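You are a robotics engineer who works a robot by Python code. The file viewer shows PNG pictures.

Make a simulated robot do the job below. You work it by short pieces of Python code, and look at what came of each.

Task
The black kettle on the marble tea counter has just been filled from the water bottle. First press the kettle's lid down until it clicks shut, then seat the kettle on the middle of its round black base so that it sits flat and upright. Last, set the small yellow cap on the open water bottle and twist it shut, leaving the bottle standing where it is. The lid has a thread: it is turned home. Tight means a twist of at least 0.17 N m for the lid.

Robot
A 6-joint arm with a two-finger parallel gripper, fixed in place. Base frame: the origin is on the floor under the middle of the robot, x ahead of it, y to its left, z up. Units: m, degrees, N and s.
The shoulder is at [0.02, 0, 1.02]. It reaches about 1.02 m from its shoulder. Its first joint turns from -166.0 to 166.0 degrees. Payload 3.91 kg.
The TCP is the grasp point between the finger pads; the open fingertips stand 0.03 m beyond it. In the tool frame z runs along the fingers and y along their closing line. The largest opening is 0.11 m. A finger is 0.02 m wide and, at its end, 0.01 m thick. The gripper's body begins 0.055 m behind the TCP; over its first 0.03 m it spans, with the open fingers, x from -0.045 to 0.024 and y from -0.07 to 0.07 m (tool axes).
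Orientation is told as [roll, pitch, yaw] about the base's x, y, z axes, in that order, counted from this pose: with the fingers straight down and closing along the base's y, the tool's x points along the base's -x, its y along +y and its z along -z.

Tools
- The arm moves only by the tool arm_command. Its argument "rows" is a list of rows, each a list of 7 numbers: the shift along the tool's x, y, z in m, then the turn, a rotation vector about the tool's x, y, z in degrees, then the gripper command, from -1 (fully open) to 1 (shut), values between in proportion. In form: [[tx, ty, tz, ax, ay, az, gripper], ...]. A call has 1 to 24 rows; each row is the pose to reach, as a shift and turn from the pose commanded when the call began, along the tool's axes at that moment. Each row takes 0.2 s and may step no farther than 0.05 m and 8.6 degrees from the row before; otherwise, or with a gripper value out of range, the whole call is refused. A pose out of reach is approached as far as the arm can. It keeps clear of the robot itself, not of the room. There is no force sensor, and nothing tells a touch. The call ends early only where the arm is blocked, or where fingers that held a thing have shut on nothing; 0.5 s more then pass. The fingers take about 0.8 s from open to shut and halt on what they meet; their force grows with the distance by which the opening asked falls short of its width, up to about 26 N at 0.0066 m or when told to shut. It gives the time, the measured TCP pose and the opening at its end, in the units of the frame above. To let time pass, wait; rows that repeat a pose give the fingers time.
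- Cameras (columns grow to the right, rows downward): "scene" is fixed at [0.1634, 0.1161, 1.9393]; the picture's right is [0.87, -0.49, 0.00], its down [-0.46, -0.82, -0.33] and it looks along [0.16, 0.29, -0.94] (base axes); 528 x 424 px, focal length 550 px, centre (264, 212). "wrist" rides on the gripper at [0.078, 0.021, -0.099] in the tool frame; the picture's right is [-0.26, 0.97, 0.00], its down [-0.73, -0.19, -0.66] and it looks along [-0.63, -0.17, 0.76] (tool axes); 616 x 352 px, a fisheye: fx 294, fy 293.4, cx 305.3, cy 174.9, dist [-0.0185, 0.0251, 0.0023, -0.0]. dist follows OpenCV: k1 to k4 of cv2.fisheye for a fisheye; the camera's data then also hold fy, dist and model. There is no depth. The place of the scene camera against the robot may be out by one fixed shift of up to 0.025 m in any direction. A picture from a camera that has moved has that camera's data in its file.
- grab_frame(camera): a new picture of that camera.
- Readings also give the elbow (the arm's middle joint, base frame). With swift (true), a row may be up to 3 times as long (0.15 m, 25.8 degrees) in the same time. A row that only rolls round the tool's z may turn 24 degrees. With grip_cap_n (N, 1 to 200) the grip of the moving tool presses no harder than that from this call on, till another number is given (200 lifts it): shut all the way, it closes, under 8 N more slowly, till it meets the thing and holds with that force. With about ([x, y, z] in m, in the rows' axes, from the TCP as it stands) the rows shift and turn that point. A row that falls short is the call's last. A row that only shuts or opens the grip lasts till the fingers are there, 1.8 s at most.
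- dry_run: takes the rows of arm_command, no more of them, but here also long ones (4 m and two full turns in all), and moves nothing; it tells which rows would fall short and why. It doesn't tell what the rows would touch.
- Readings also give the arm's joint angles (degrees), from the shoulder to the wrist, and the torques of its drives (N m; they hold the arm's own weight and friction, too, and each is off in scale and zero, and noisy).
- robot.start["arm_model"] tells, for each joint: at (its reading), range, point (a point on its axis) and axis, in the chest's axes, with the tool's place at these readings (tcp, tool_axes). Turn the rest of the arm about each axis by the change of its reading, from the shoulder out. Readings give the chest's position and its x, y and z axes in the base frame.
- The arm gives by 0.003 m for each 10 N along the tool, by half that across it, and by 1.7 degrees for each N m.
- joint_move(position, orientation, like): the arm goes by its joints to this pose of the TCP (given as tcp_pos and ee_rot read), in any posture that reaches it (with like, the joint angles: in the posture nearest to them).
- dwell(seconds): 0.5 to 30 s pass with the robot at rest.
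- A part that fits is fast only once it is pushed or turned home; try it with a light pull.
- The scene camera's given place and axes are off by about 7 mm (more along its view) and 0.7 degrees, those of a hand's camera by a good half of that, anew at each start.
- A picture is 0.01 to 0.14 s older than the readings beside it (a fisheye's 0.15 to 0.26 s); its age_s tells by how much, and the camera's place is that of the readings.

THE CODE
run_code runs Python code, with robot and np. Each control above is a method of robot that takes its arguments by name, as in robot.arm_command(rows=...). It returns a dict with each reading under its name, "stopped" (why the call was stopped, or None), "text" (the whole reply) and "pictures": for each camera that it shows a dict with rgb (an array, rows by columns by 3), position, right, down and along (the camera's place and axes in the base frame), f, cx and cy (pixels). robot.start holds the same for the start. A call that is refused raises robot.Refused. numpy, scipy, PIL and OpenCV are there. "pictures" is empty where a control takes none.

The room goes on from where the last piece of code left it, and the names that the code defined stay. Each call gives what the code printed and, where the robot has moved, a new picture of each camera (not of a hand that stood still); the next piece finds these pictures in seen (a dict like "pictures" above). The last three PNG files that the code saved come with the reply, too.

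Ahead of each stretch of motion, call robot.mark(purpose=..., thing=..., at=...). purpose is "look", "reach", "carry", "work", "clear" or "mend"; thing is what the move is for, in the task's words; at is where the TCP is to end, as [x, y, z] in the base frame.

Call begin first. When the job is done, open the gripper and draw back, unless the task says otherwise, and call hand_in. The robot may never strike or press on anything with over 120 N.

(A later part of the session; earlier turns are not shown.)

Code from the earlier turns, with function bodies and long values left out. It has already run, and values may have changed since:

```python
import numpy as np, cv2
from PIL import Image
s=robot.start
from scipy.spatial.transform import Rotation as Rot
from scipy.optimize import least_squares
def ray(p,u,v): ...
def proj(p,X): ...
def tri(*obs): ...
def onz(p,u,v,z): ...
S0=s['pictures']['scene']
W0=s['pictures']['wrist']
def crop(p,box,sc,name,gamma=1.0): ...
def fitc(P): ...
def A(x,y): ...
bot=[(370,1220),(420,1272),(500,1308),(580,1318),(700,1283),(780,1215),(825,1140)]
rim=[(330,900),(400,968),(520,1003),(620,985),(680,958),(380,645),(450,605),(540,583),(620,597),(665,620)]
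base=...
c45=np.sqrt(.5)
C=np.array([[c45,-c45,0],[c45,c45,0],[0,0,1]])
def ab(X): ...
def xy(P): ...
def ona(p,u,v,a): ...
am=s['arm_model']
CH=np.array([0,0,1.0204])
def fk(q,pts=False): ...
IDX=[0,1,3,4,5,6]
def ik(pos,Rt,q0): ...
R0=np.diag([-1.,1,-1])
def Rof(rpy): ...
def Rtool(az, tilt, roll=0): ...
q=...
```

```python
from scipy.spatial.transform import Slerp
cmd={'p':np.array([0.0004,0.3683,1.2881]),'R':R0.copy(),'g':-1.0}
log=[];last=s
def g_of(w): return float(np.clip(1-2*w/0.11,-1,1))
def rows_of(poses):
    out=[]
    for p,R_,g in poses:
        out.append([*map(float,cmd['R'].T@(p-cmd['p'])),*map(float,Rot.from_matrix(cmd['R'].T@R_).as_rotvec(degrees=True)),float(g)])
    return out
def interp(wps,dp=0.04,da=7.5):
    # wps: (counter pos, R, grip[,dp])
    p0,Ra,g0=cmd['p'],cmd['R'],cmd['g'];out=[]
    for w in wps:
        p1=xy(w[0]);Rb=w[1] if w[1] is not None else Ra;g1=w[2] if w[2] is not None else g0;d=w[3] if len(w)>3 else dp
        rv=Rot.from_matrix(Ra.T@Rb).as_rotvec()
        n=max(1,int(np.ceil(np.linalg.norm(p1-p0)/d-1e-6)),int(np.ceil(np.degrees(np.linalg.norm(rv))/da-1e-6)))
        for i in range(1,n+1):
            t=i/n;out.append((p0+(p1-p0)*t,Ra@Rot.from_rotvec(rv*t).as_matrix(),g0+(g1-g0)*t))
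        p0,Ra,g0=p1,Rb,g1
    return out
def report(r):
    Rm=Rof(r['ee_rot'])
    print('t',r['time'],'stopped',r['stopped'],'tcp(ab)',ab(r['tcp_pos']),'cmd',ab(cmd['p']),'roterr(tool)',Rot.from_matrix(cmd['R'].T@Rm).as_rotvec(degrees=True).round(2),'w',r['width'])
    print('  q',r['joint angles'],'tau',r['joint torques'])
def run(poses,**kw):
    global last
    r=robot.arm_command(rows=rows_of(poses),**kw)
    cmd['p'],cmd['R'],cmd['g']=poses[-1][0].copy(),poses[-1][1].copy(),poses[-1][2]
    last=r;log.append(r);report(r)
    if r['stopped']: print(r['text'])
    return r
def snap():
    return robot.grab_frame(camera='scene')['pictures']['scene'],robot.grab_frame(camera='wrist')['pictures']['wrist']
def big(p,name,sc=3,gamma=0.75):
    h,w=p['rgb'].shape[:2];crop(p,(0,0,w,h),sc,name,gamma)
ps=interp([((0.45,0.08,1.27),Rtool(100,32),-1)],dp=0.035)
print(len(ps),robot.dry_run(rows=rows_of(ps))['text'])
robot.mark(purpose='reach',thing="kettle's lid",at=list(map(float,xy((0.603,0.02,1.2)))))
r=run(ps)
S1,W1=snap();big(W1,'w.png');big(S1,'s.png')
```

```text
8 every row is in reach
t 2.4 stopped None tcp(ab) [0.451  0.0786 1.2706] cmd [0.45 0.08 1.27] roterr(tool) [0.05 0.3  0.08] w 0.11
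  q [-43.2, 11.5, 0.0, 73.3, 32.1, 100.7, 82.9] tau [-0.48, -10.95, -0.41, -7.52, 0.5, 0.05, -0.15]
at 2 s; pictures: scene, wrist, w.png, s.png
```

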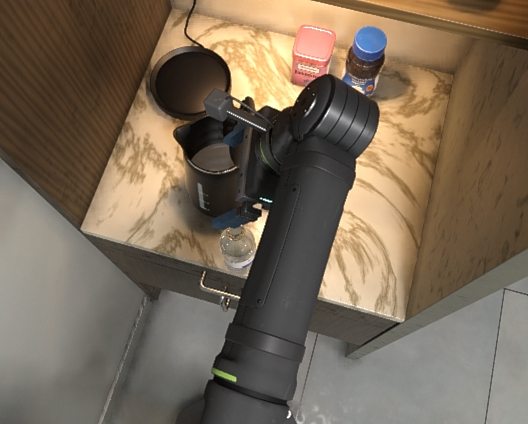

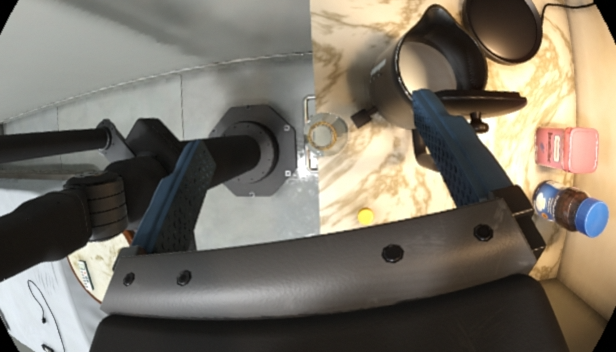

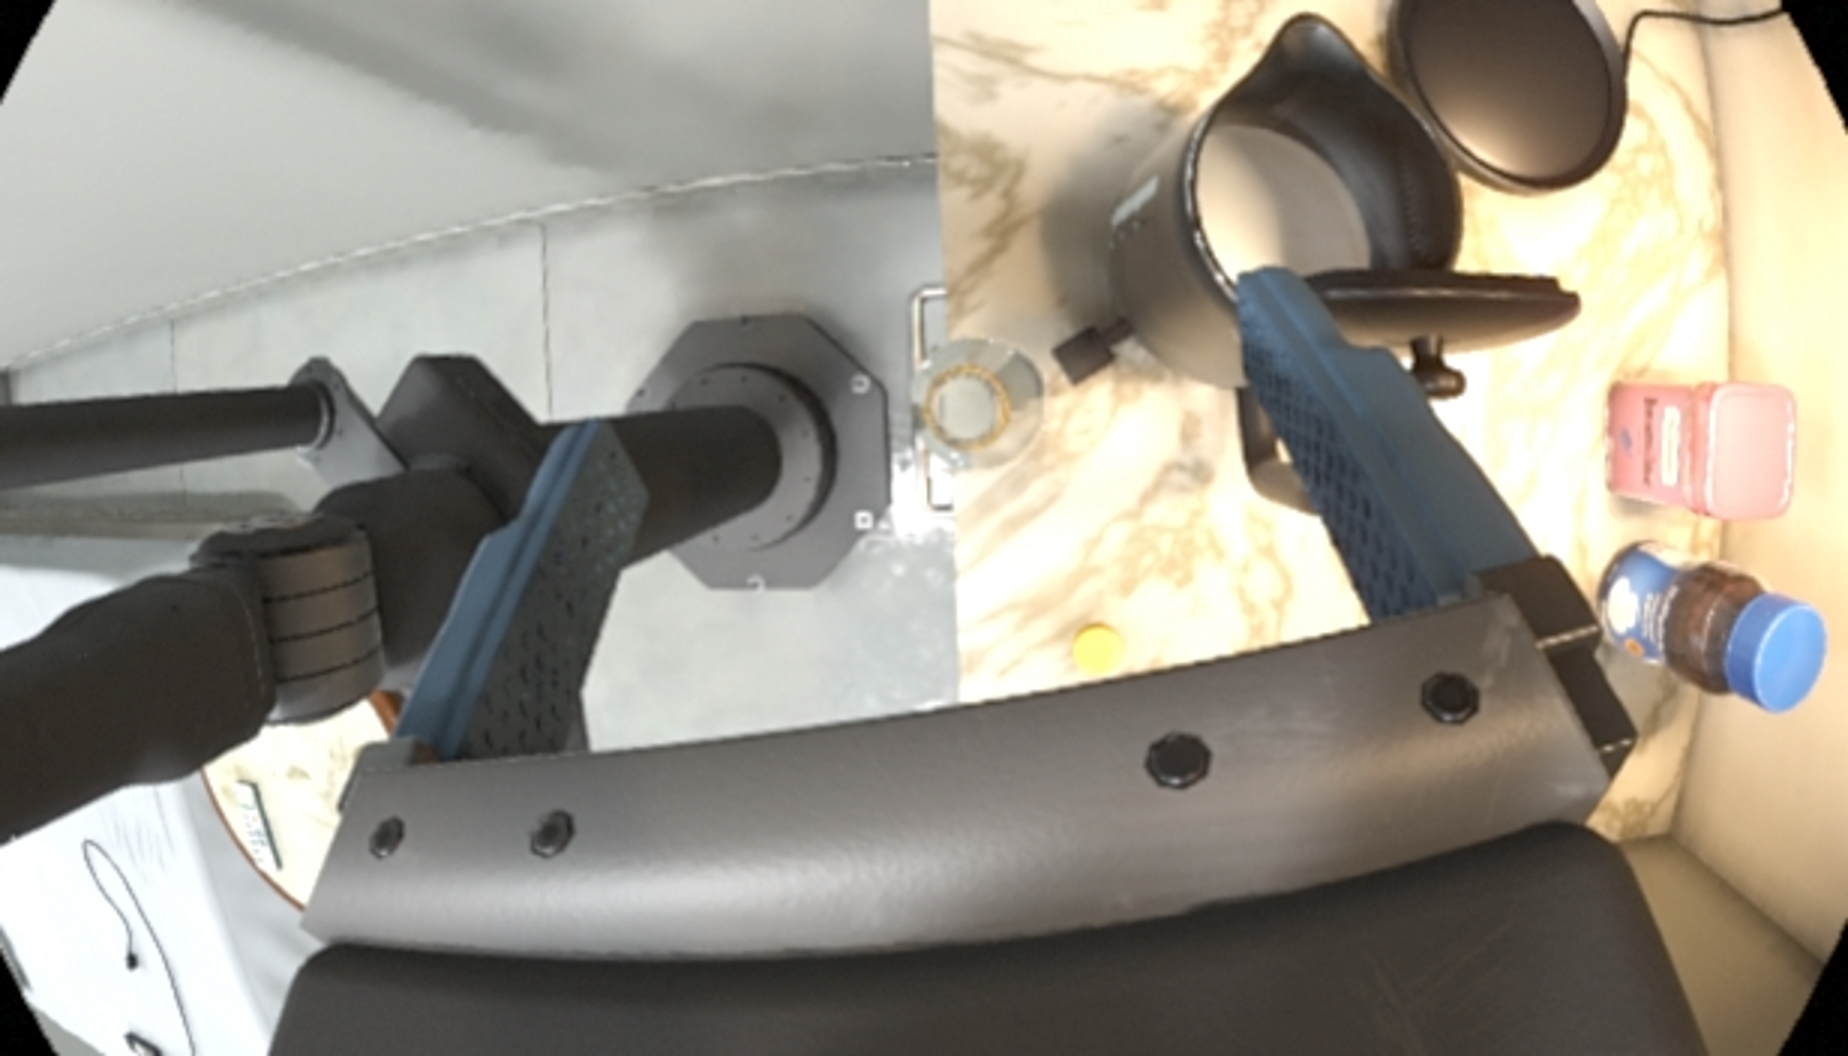

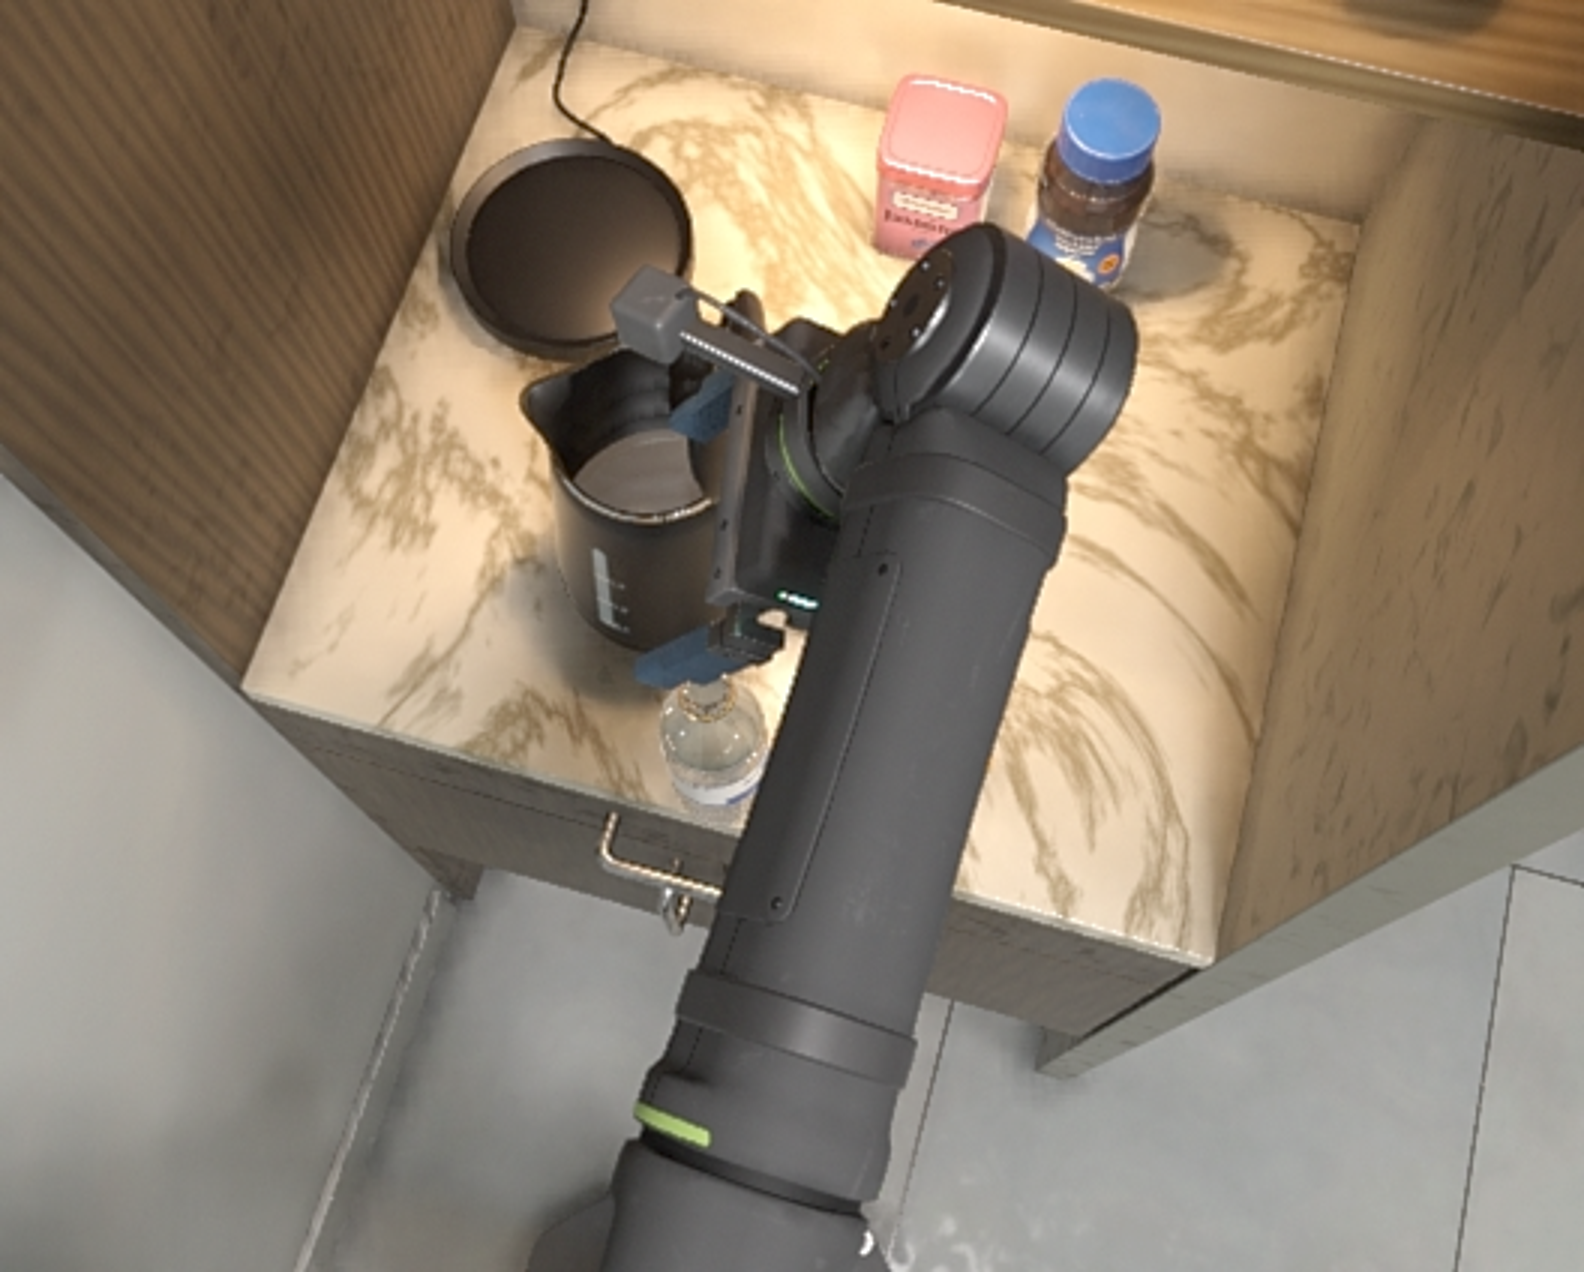

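```python
def T(*obs):
    X,e=tri(*[(p,u/3,v/3) for p,u,v in obs]);return ab(X),e
print('cap',T((W0,968,562),(W1,1098,650)),T((S0,970,755),(W0,968,562),(W1,1098,650)))
print('ring',T((W0,1047,577),(W1,967,405)),T((S0,707,693),(W0,1047,577),(W1,967,405)))
print('knob',T((S0,766,390),(W1,1438,382)))
print('spout',T((S0,521,396),(W1,1305,14)))
print('gauge',T((W0,1252,455),(W1,1155,182)),T((S0,599,550),(W0,1252,455),(W1,1155,182)))
print('lever',T((W0,1082,406),(W1,1062,368)))
print('bluelid',T((S0,1112,118),(W1,1790,658)))
print('cord',T((W0,1600,430),(W1,1624,85)),T((S0,610,142),(W0,1600,430),(W1,1624,85)))
for z in (1.10,1.12,1.14):
    print(z,ab(onz(W1,1310/3,275/3,z)),ab(onz(W1,1440/3,270/3,z)),ab(onz(W1,1555/3,280/3,z)))
crop(W1,(340,0,560,180),7,'a.png',0.55)
crop(W1,(295,95,385,230),9,'b.png',1.2)
```

```text
cap (array([ 0.5011, -0.0732,  0.8661]), [0.0005, 0.0005]) (array([ 0.5029, -0.0701,  0.872 ]), [0.0065, 0.0047, 0.0021])
ring (array([0.4405, 0.0863, 1.0565]), [0.0008, 0.0008]) (array([0.4434, 0.0867, 1.0587]), [0.0061, 0.0042, 0.0023])
knob (array([0.5922, 0.0938, 1.1485]), [0.003, 0.003])
spout (array([0.5808, 0.2356, 1.0866]), [0.0041, 0.0041])
gauge (array([0.5255, 0.1834, 1.0016]), [0.0007, 0.0007]) (array([0.5289, 0.1837, 1.0025]), [0.0065, 0.0039, 0.0029])
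lever (array([0.4829, 0.1021, 0.88  ]), [0.0004, 0.0004])
bluelid (array([ 0.9111, -0.0526,  1.0227]), [0.0034, 0.0034])
cord (array([0.9438, 0.3323, 0.8302]), [0.0146, 0.0146]) (array([0.9367, 0.3292, 0.8339]), [0.0059, 0.0175, 0.0117])
1.1 [0.5643 0.1301 1.1   ] [0.6149 0.1334 1.1   ] [0.6654 0.1323 1.1   ]
1.12 [0.5578 0.1278 1.12  ] [0.6051 0.1309 1.12  ] [0.6521 0.1299 1.12  ]
1.14 [0.5514 0.1255 1.14  ] [0.5952 0.1283 1.14  ] [0.6388 0.1274 1.14  ]
at 2 s; pictures: a.png, b.png
```

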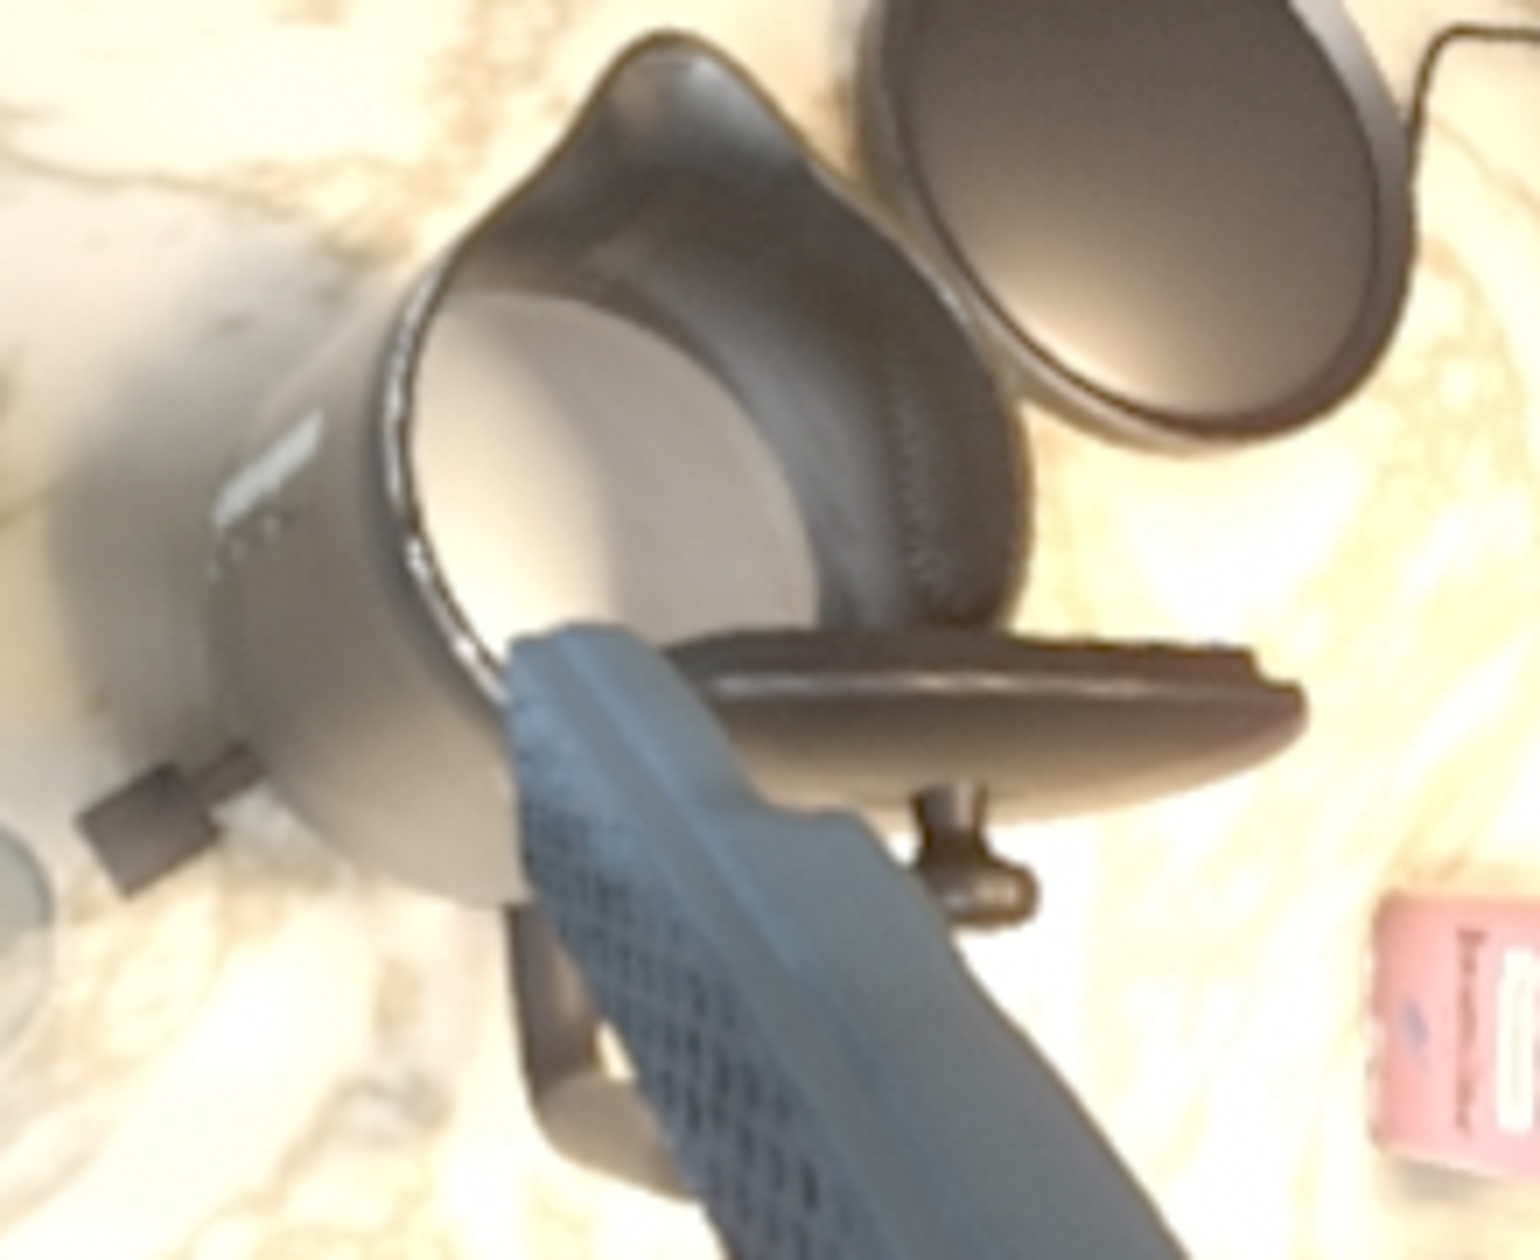

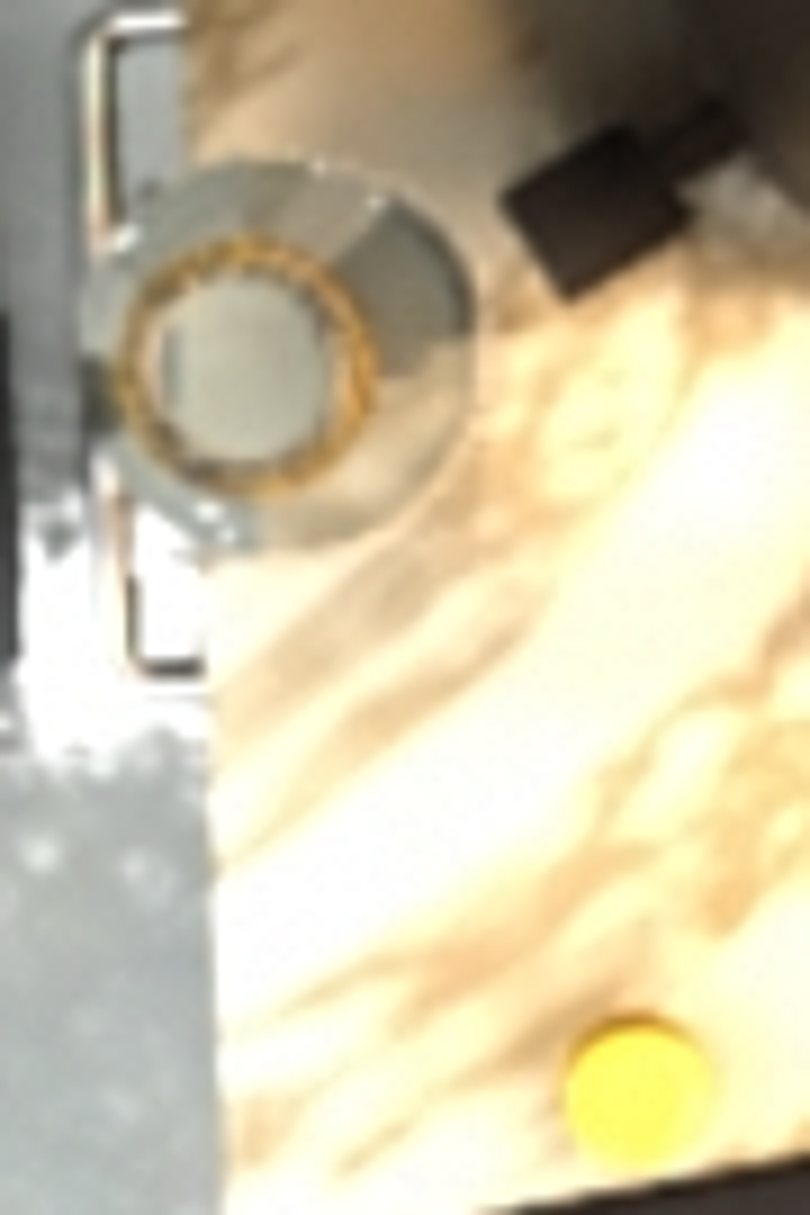

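```python
ps=interp([((0.52,0.04,1.235),Rtool(95,47),g_of(0.085)),((0.592,0.03,1.19),Rtool(90,62),g_of(0.06))],dp=0.032)
print(len(ps),robot.dry_run(rows=rows_of(ps))['text'])
q=last['joint angles']
for p,R_,g in ps:
    q,e=ik(p,R_,q);print(q.round(0),ab(fk(q,True)[2][5]))
r=run(ps)
S2,W2=snap();big(W2,'w.png',gamma=.6);big(S2,'s.png')
```

```text
6 every row is in reach
[-40.  15.   0.  73.  37. 100.  81.] [ 0.4909 -0.0554  1.4221]
[-37.  18.   0.  72.  41. 100.  79.] [ 0.5123 -0.0829  1.399 ]
[-35.  22.   0.  70.  46. 100.  78.] [ 0.5331 -0.1093  1.3748]
[-33.  26.   0.  70.  50.  98.  77.] [ 0.5531 -0.1246  1.3462]
[-32.  29.   0.  68.  55.  97.  75.] [ 0.5728 -0.1385  1.3167]
[-32.  33.   0.  67.  60.  97.  75.] [ 0.5921 -0.151   1.2863]
t 4.2 stopped None tcp(ab) [0.5936 0.0306 1.1881] cmd [0.592 0.03  1.19 ] roterr(tool) [ 0.14 -0.1  -0.24] w 0.0599
  q [-31.7, 33.5, 0.0, 66.9, 59.9, 96.5, 74.3] tau [-0.26, -17.2, -0.54, -6.83, 0.9, 0.16, -0.07]
at 4 s; pictures: scene, wrist, w.png, s.png
```

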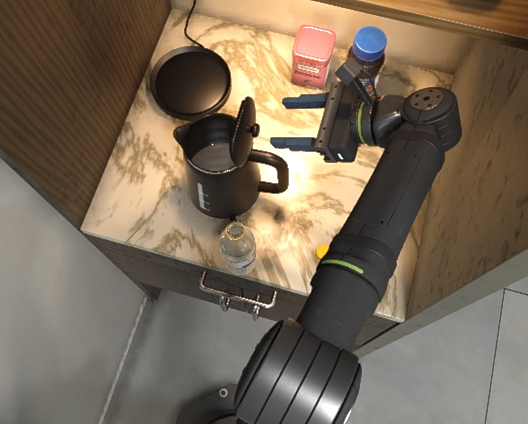

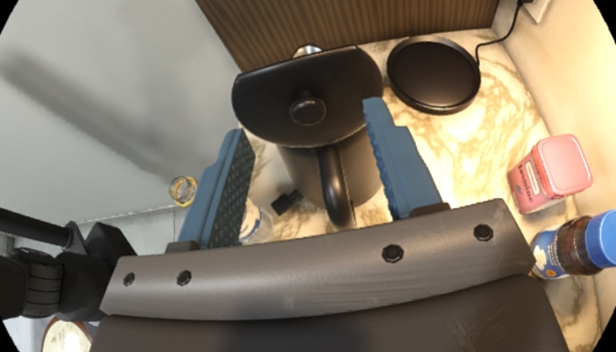

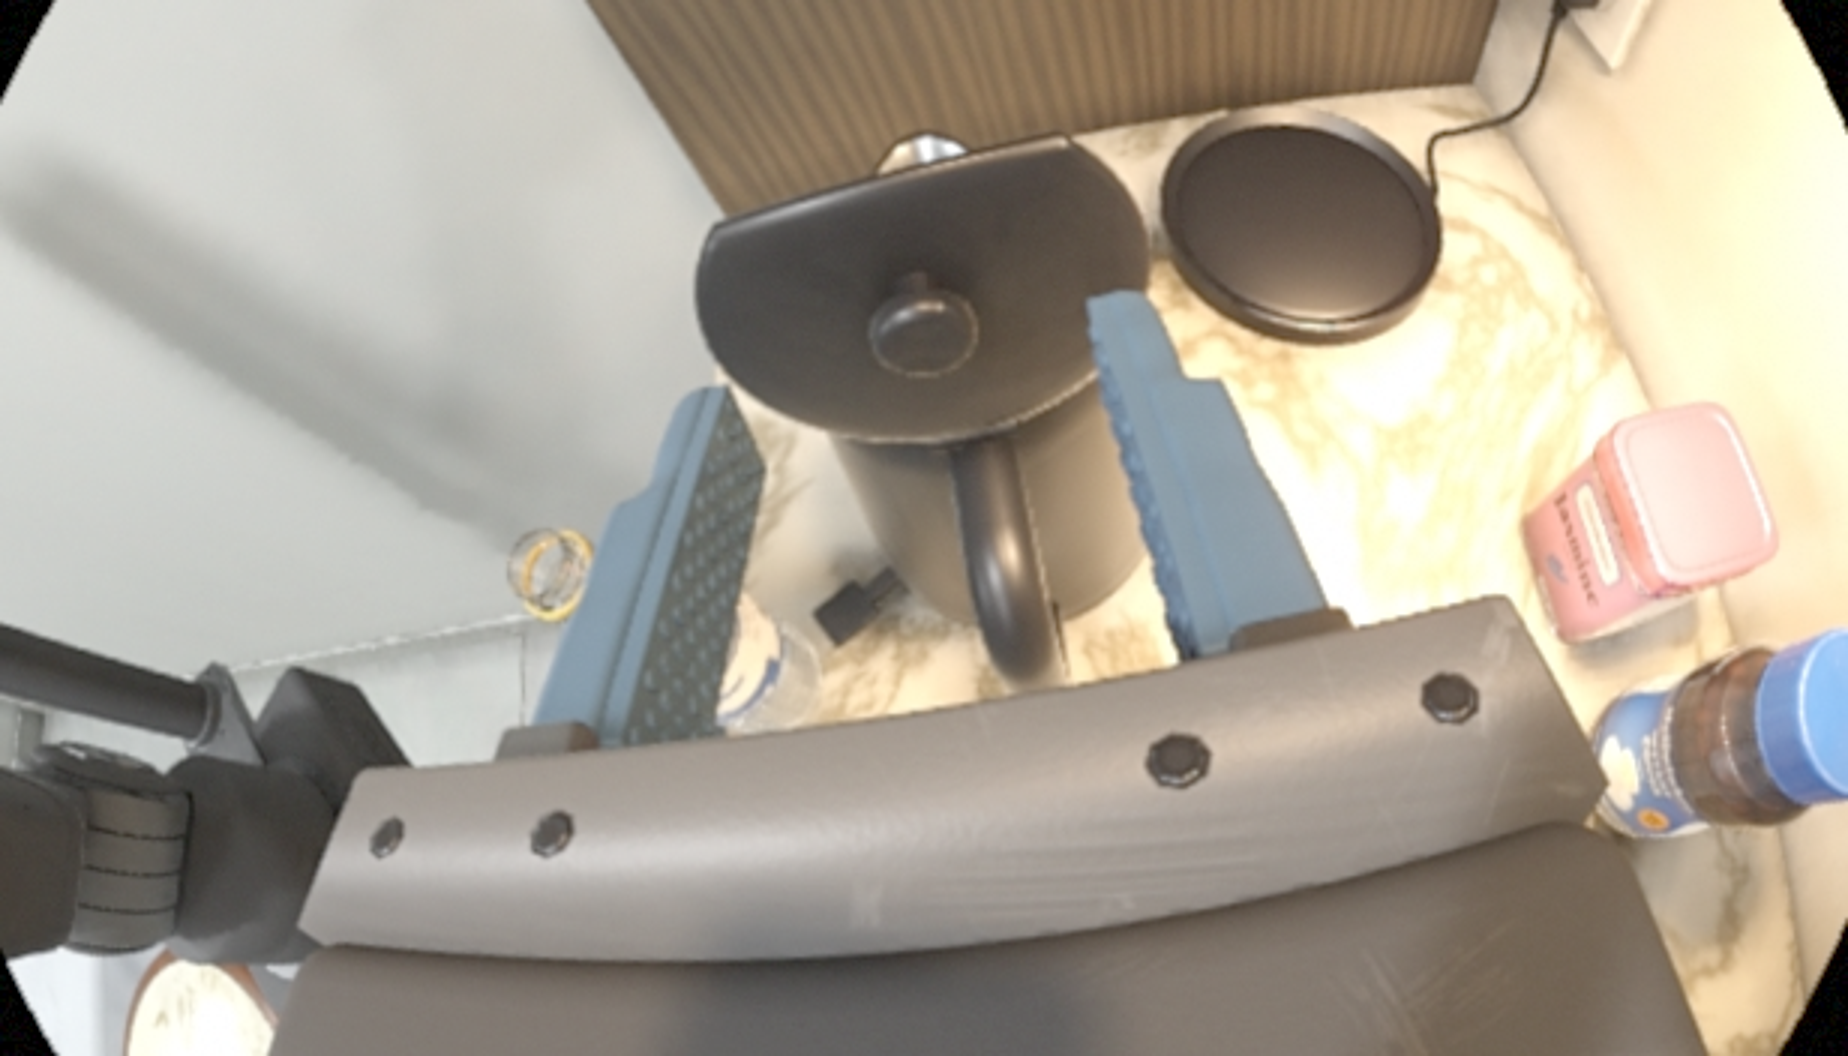

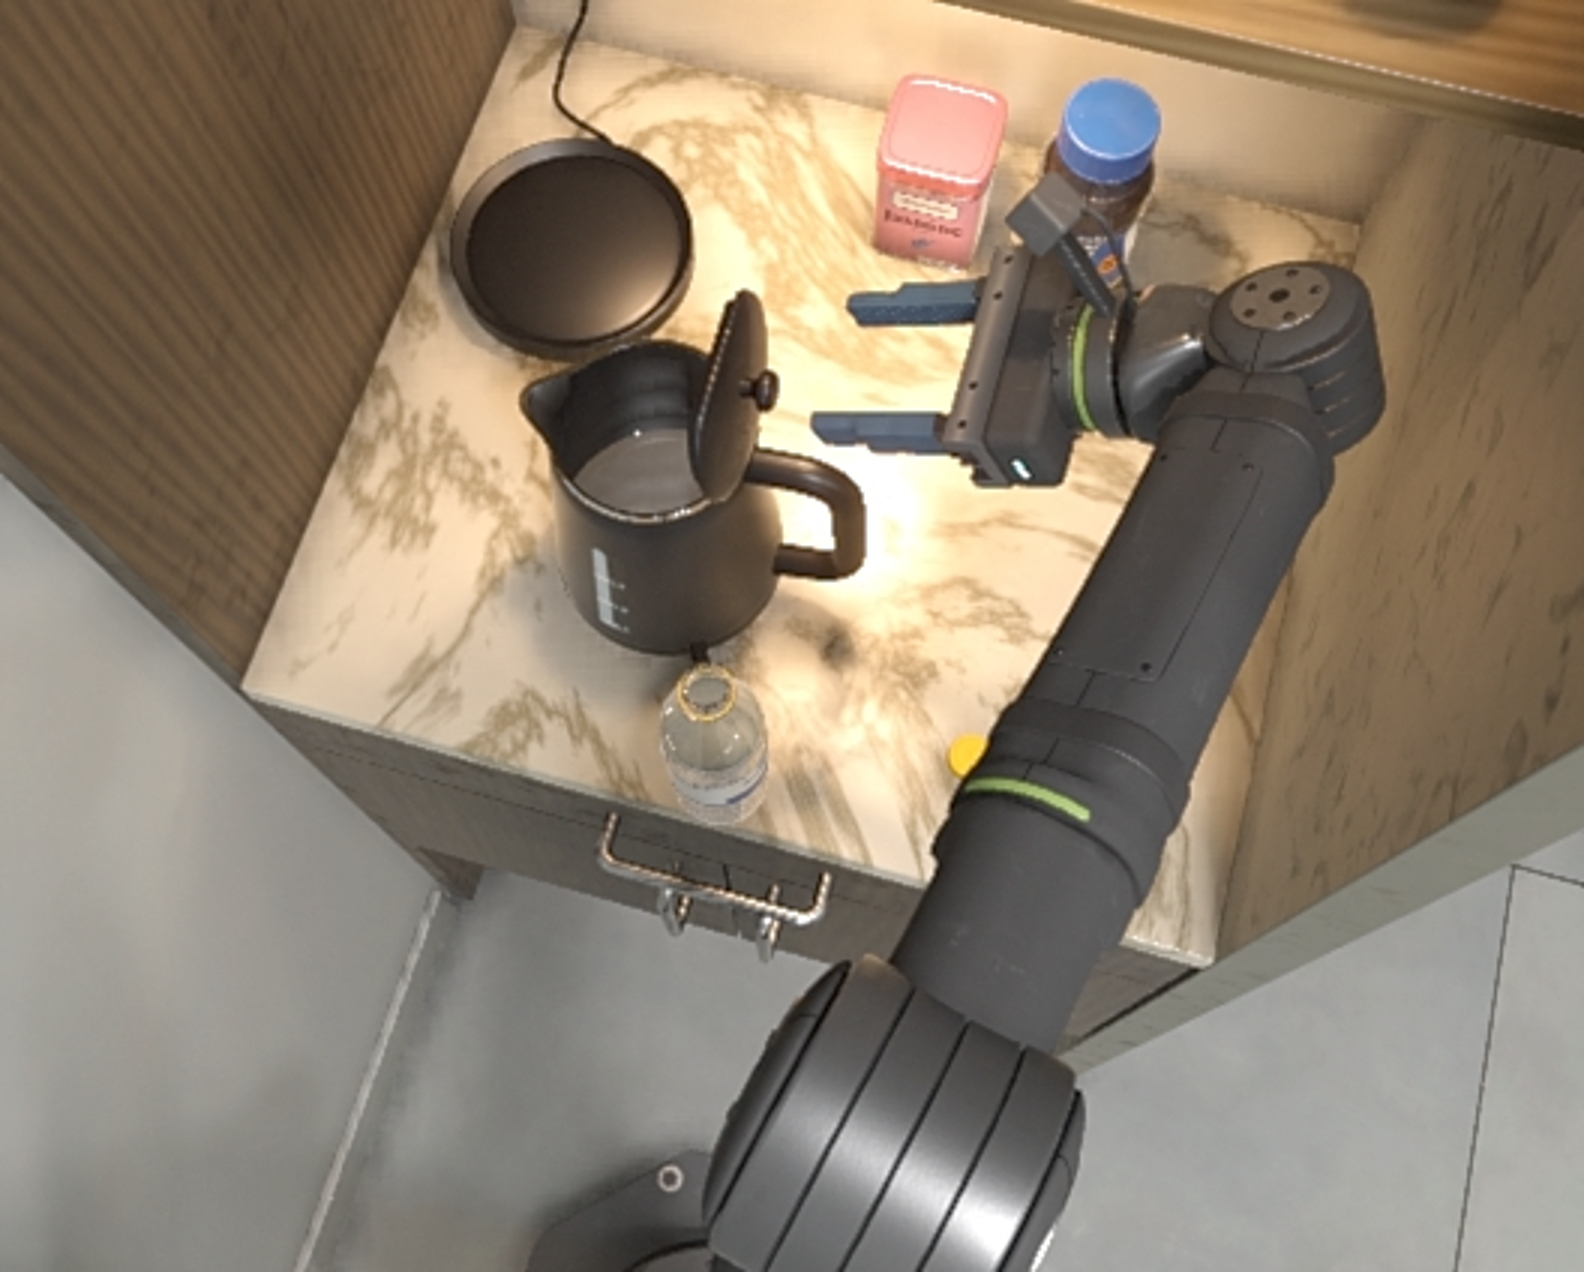

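```python
RES=0.001;A0,A1,B0,B1=0.40,1.02,-0.28,0.45
def grid(z):
    bb,aa=np.meshgrid(np.arange(B1,B0,-RES),np.arange(A1,A0,-RES));return np.stack([aa,bb,np.full_like(aa,z)],-1)
def rect(p,z=0.85):
    G=grid(z);uv=proj(p,xy(G.reshape(-1,3))).reshape(*G.shape[:2],2).astype(np.float32)-0.5
    return cv2.remap(p['rgb'],uv[...,0],uv[...,1],cv2.INTER_CUBIC)
ims=[rect(p,0.853) for p in (S0,W0,W1,W2)]
Image.fromarray(np.vstack([np.hstack(ims[:2]),np.hstack(ims[2:])])).save('a.png')
crop(S2,(255,80,345,165),14,'b.png',0.7)
crop(W2,(150,30,430,240),6,'c.png',0.6)
```

```text
at 4 s; pictures: a.png, b.png, c.png
```

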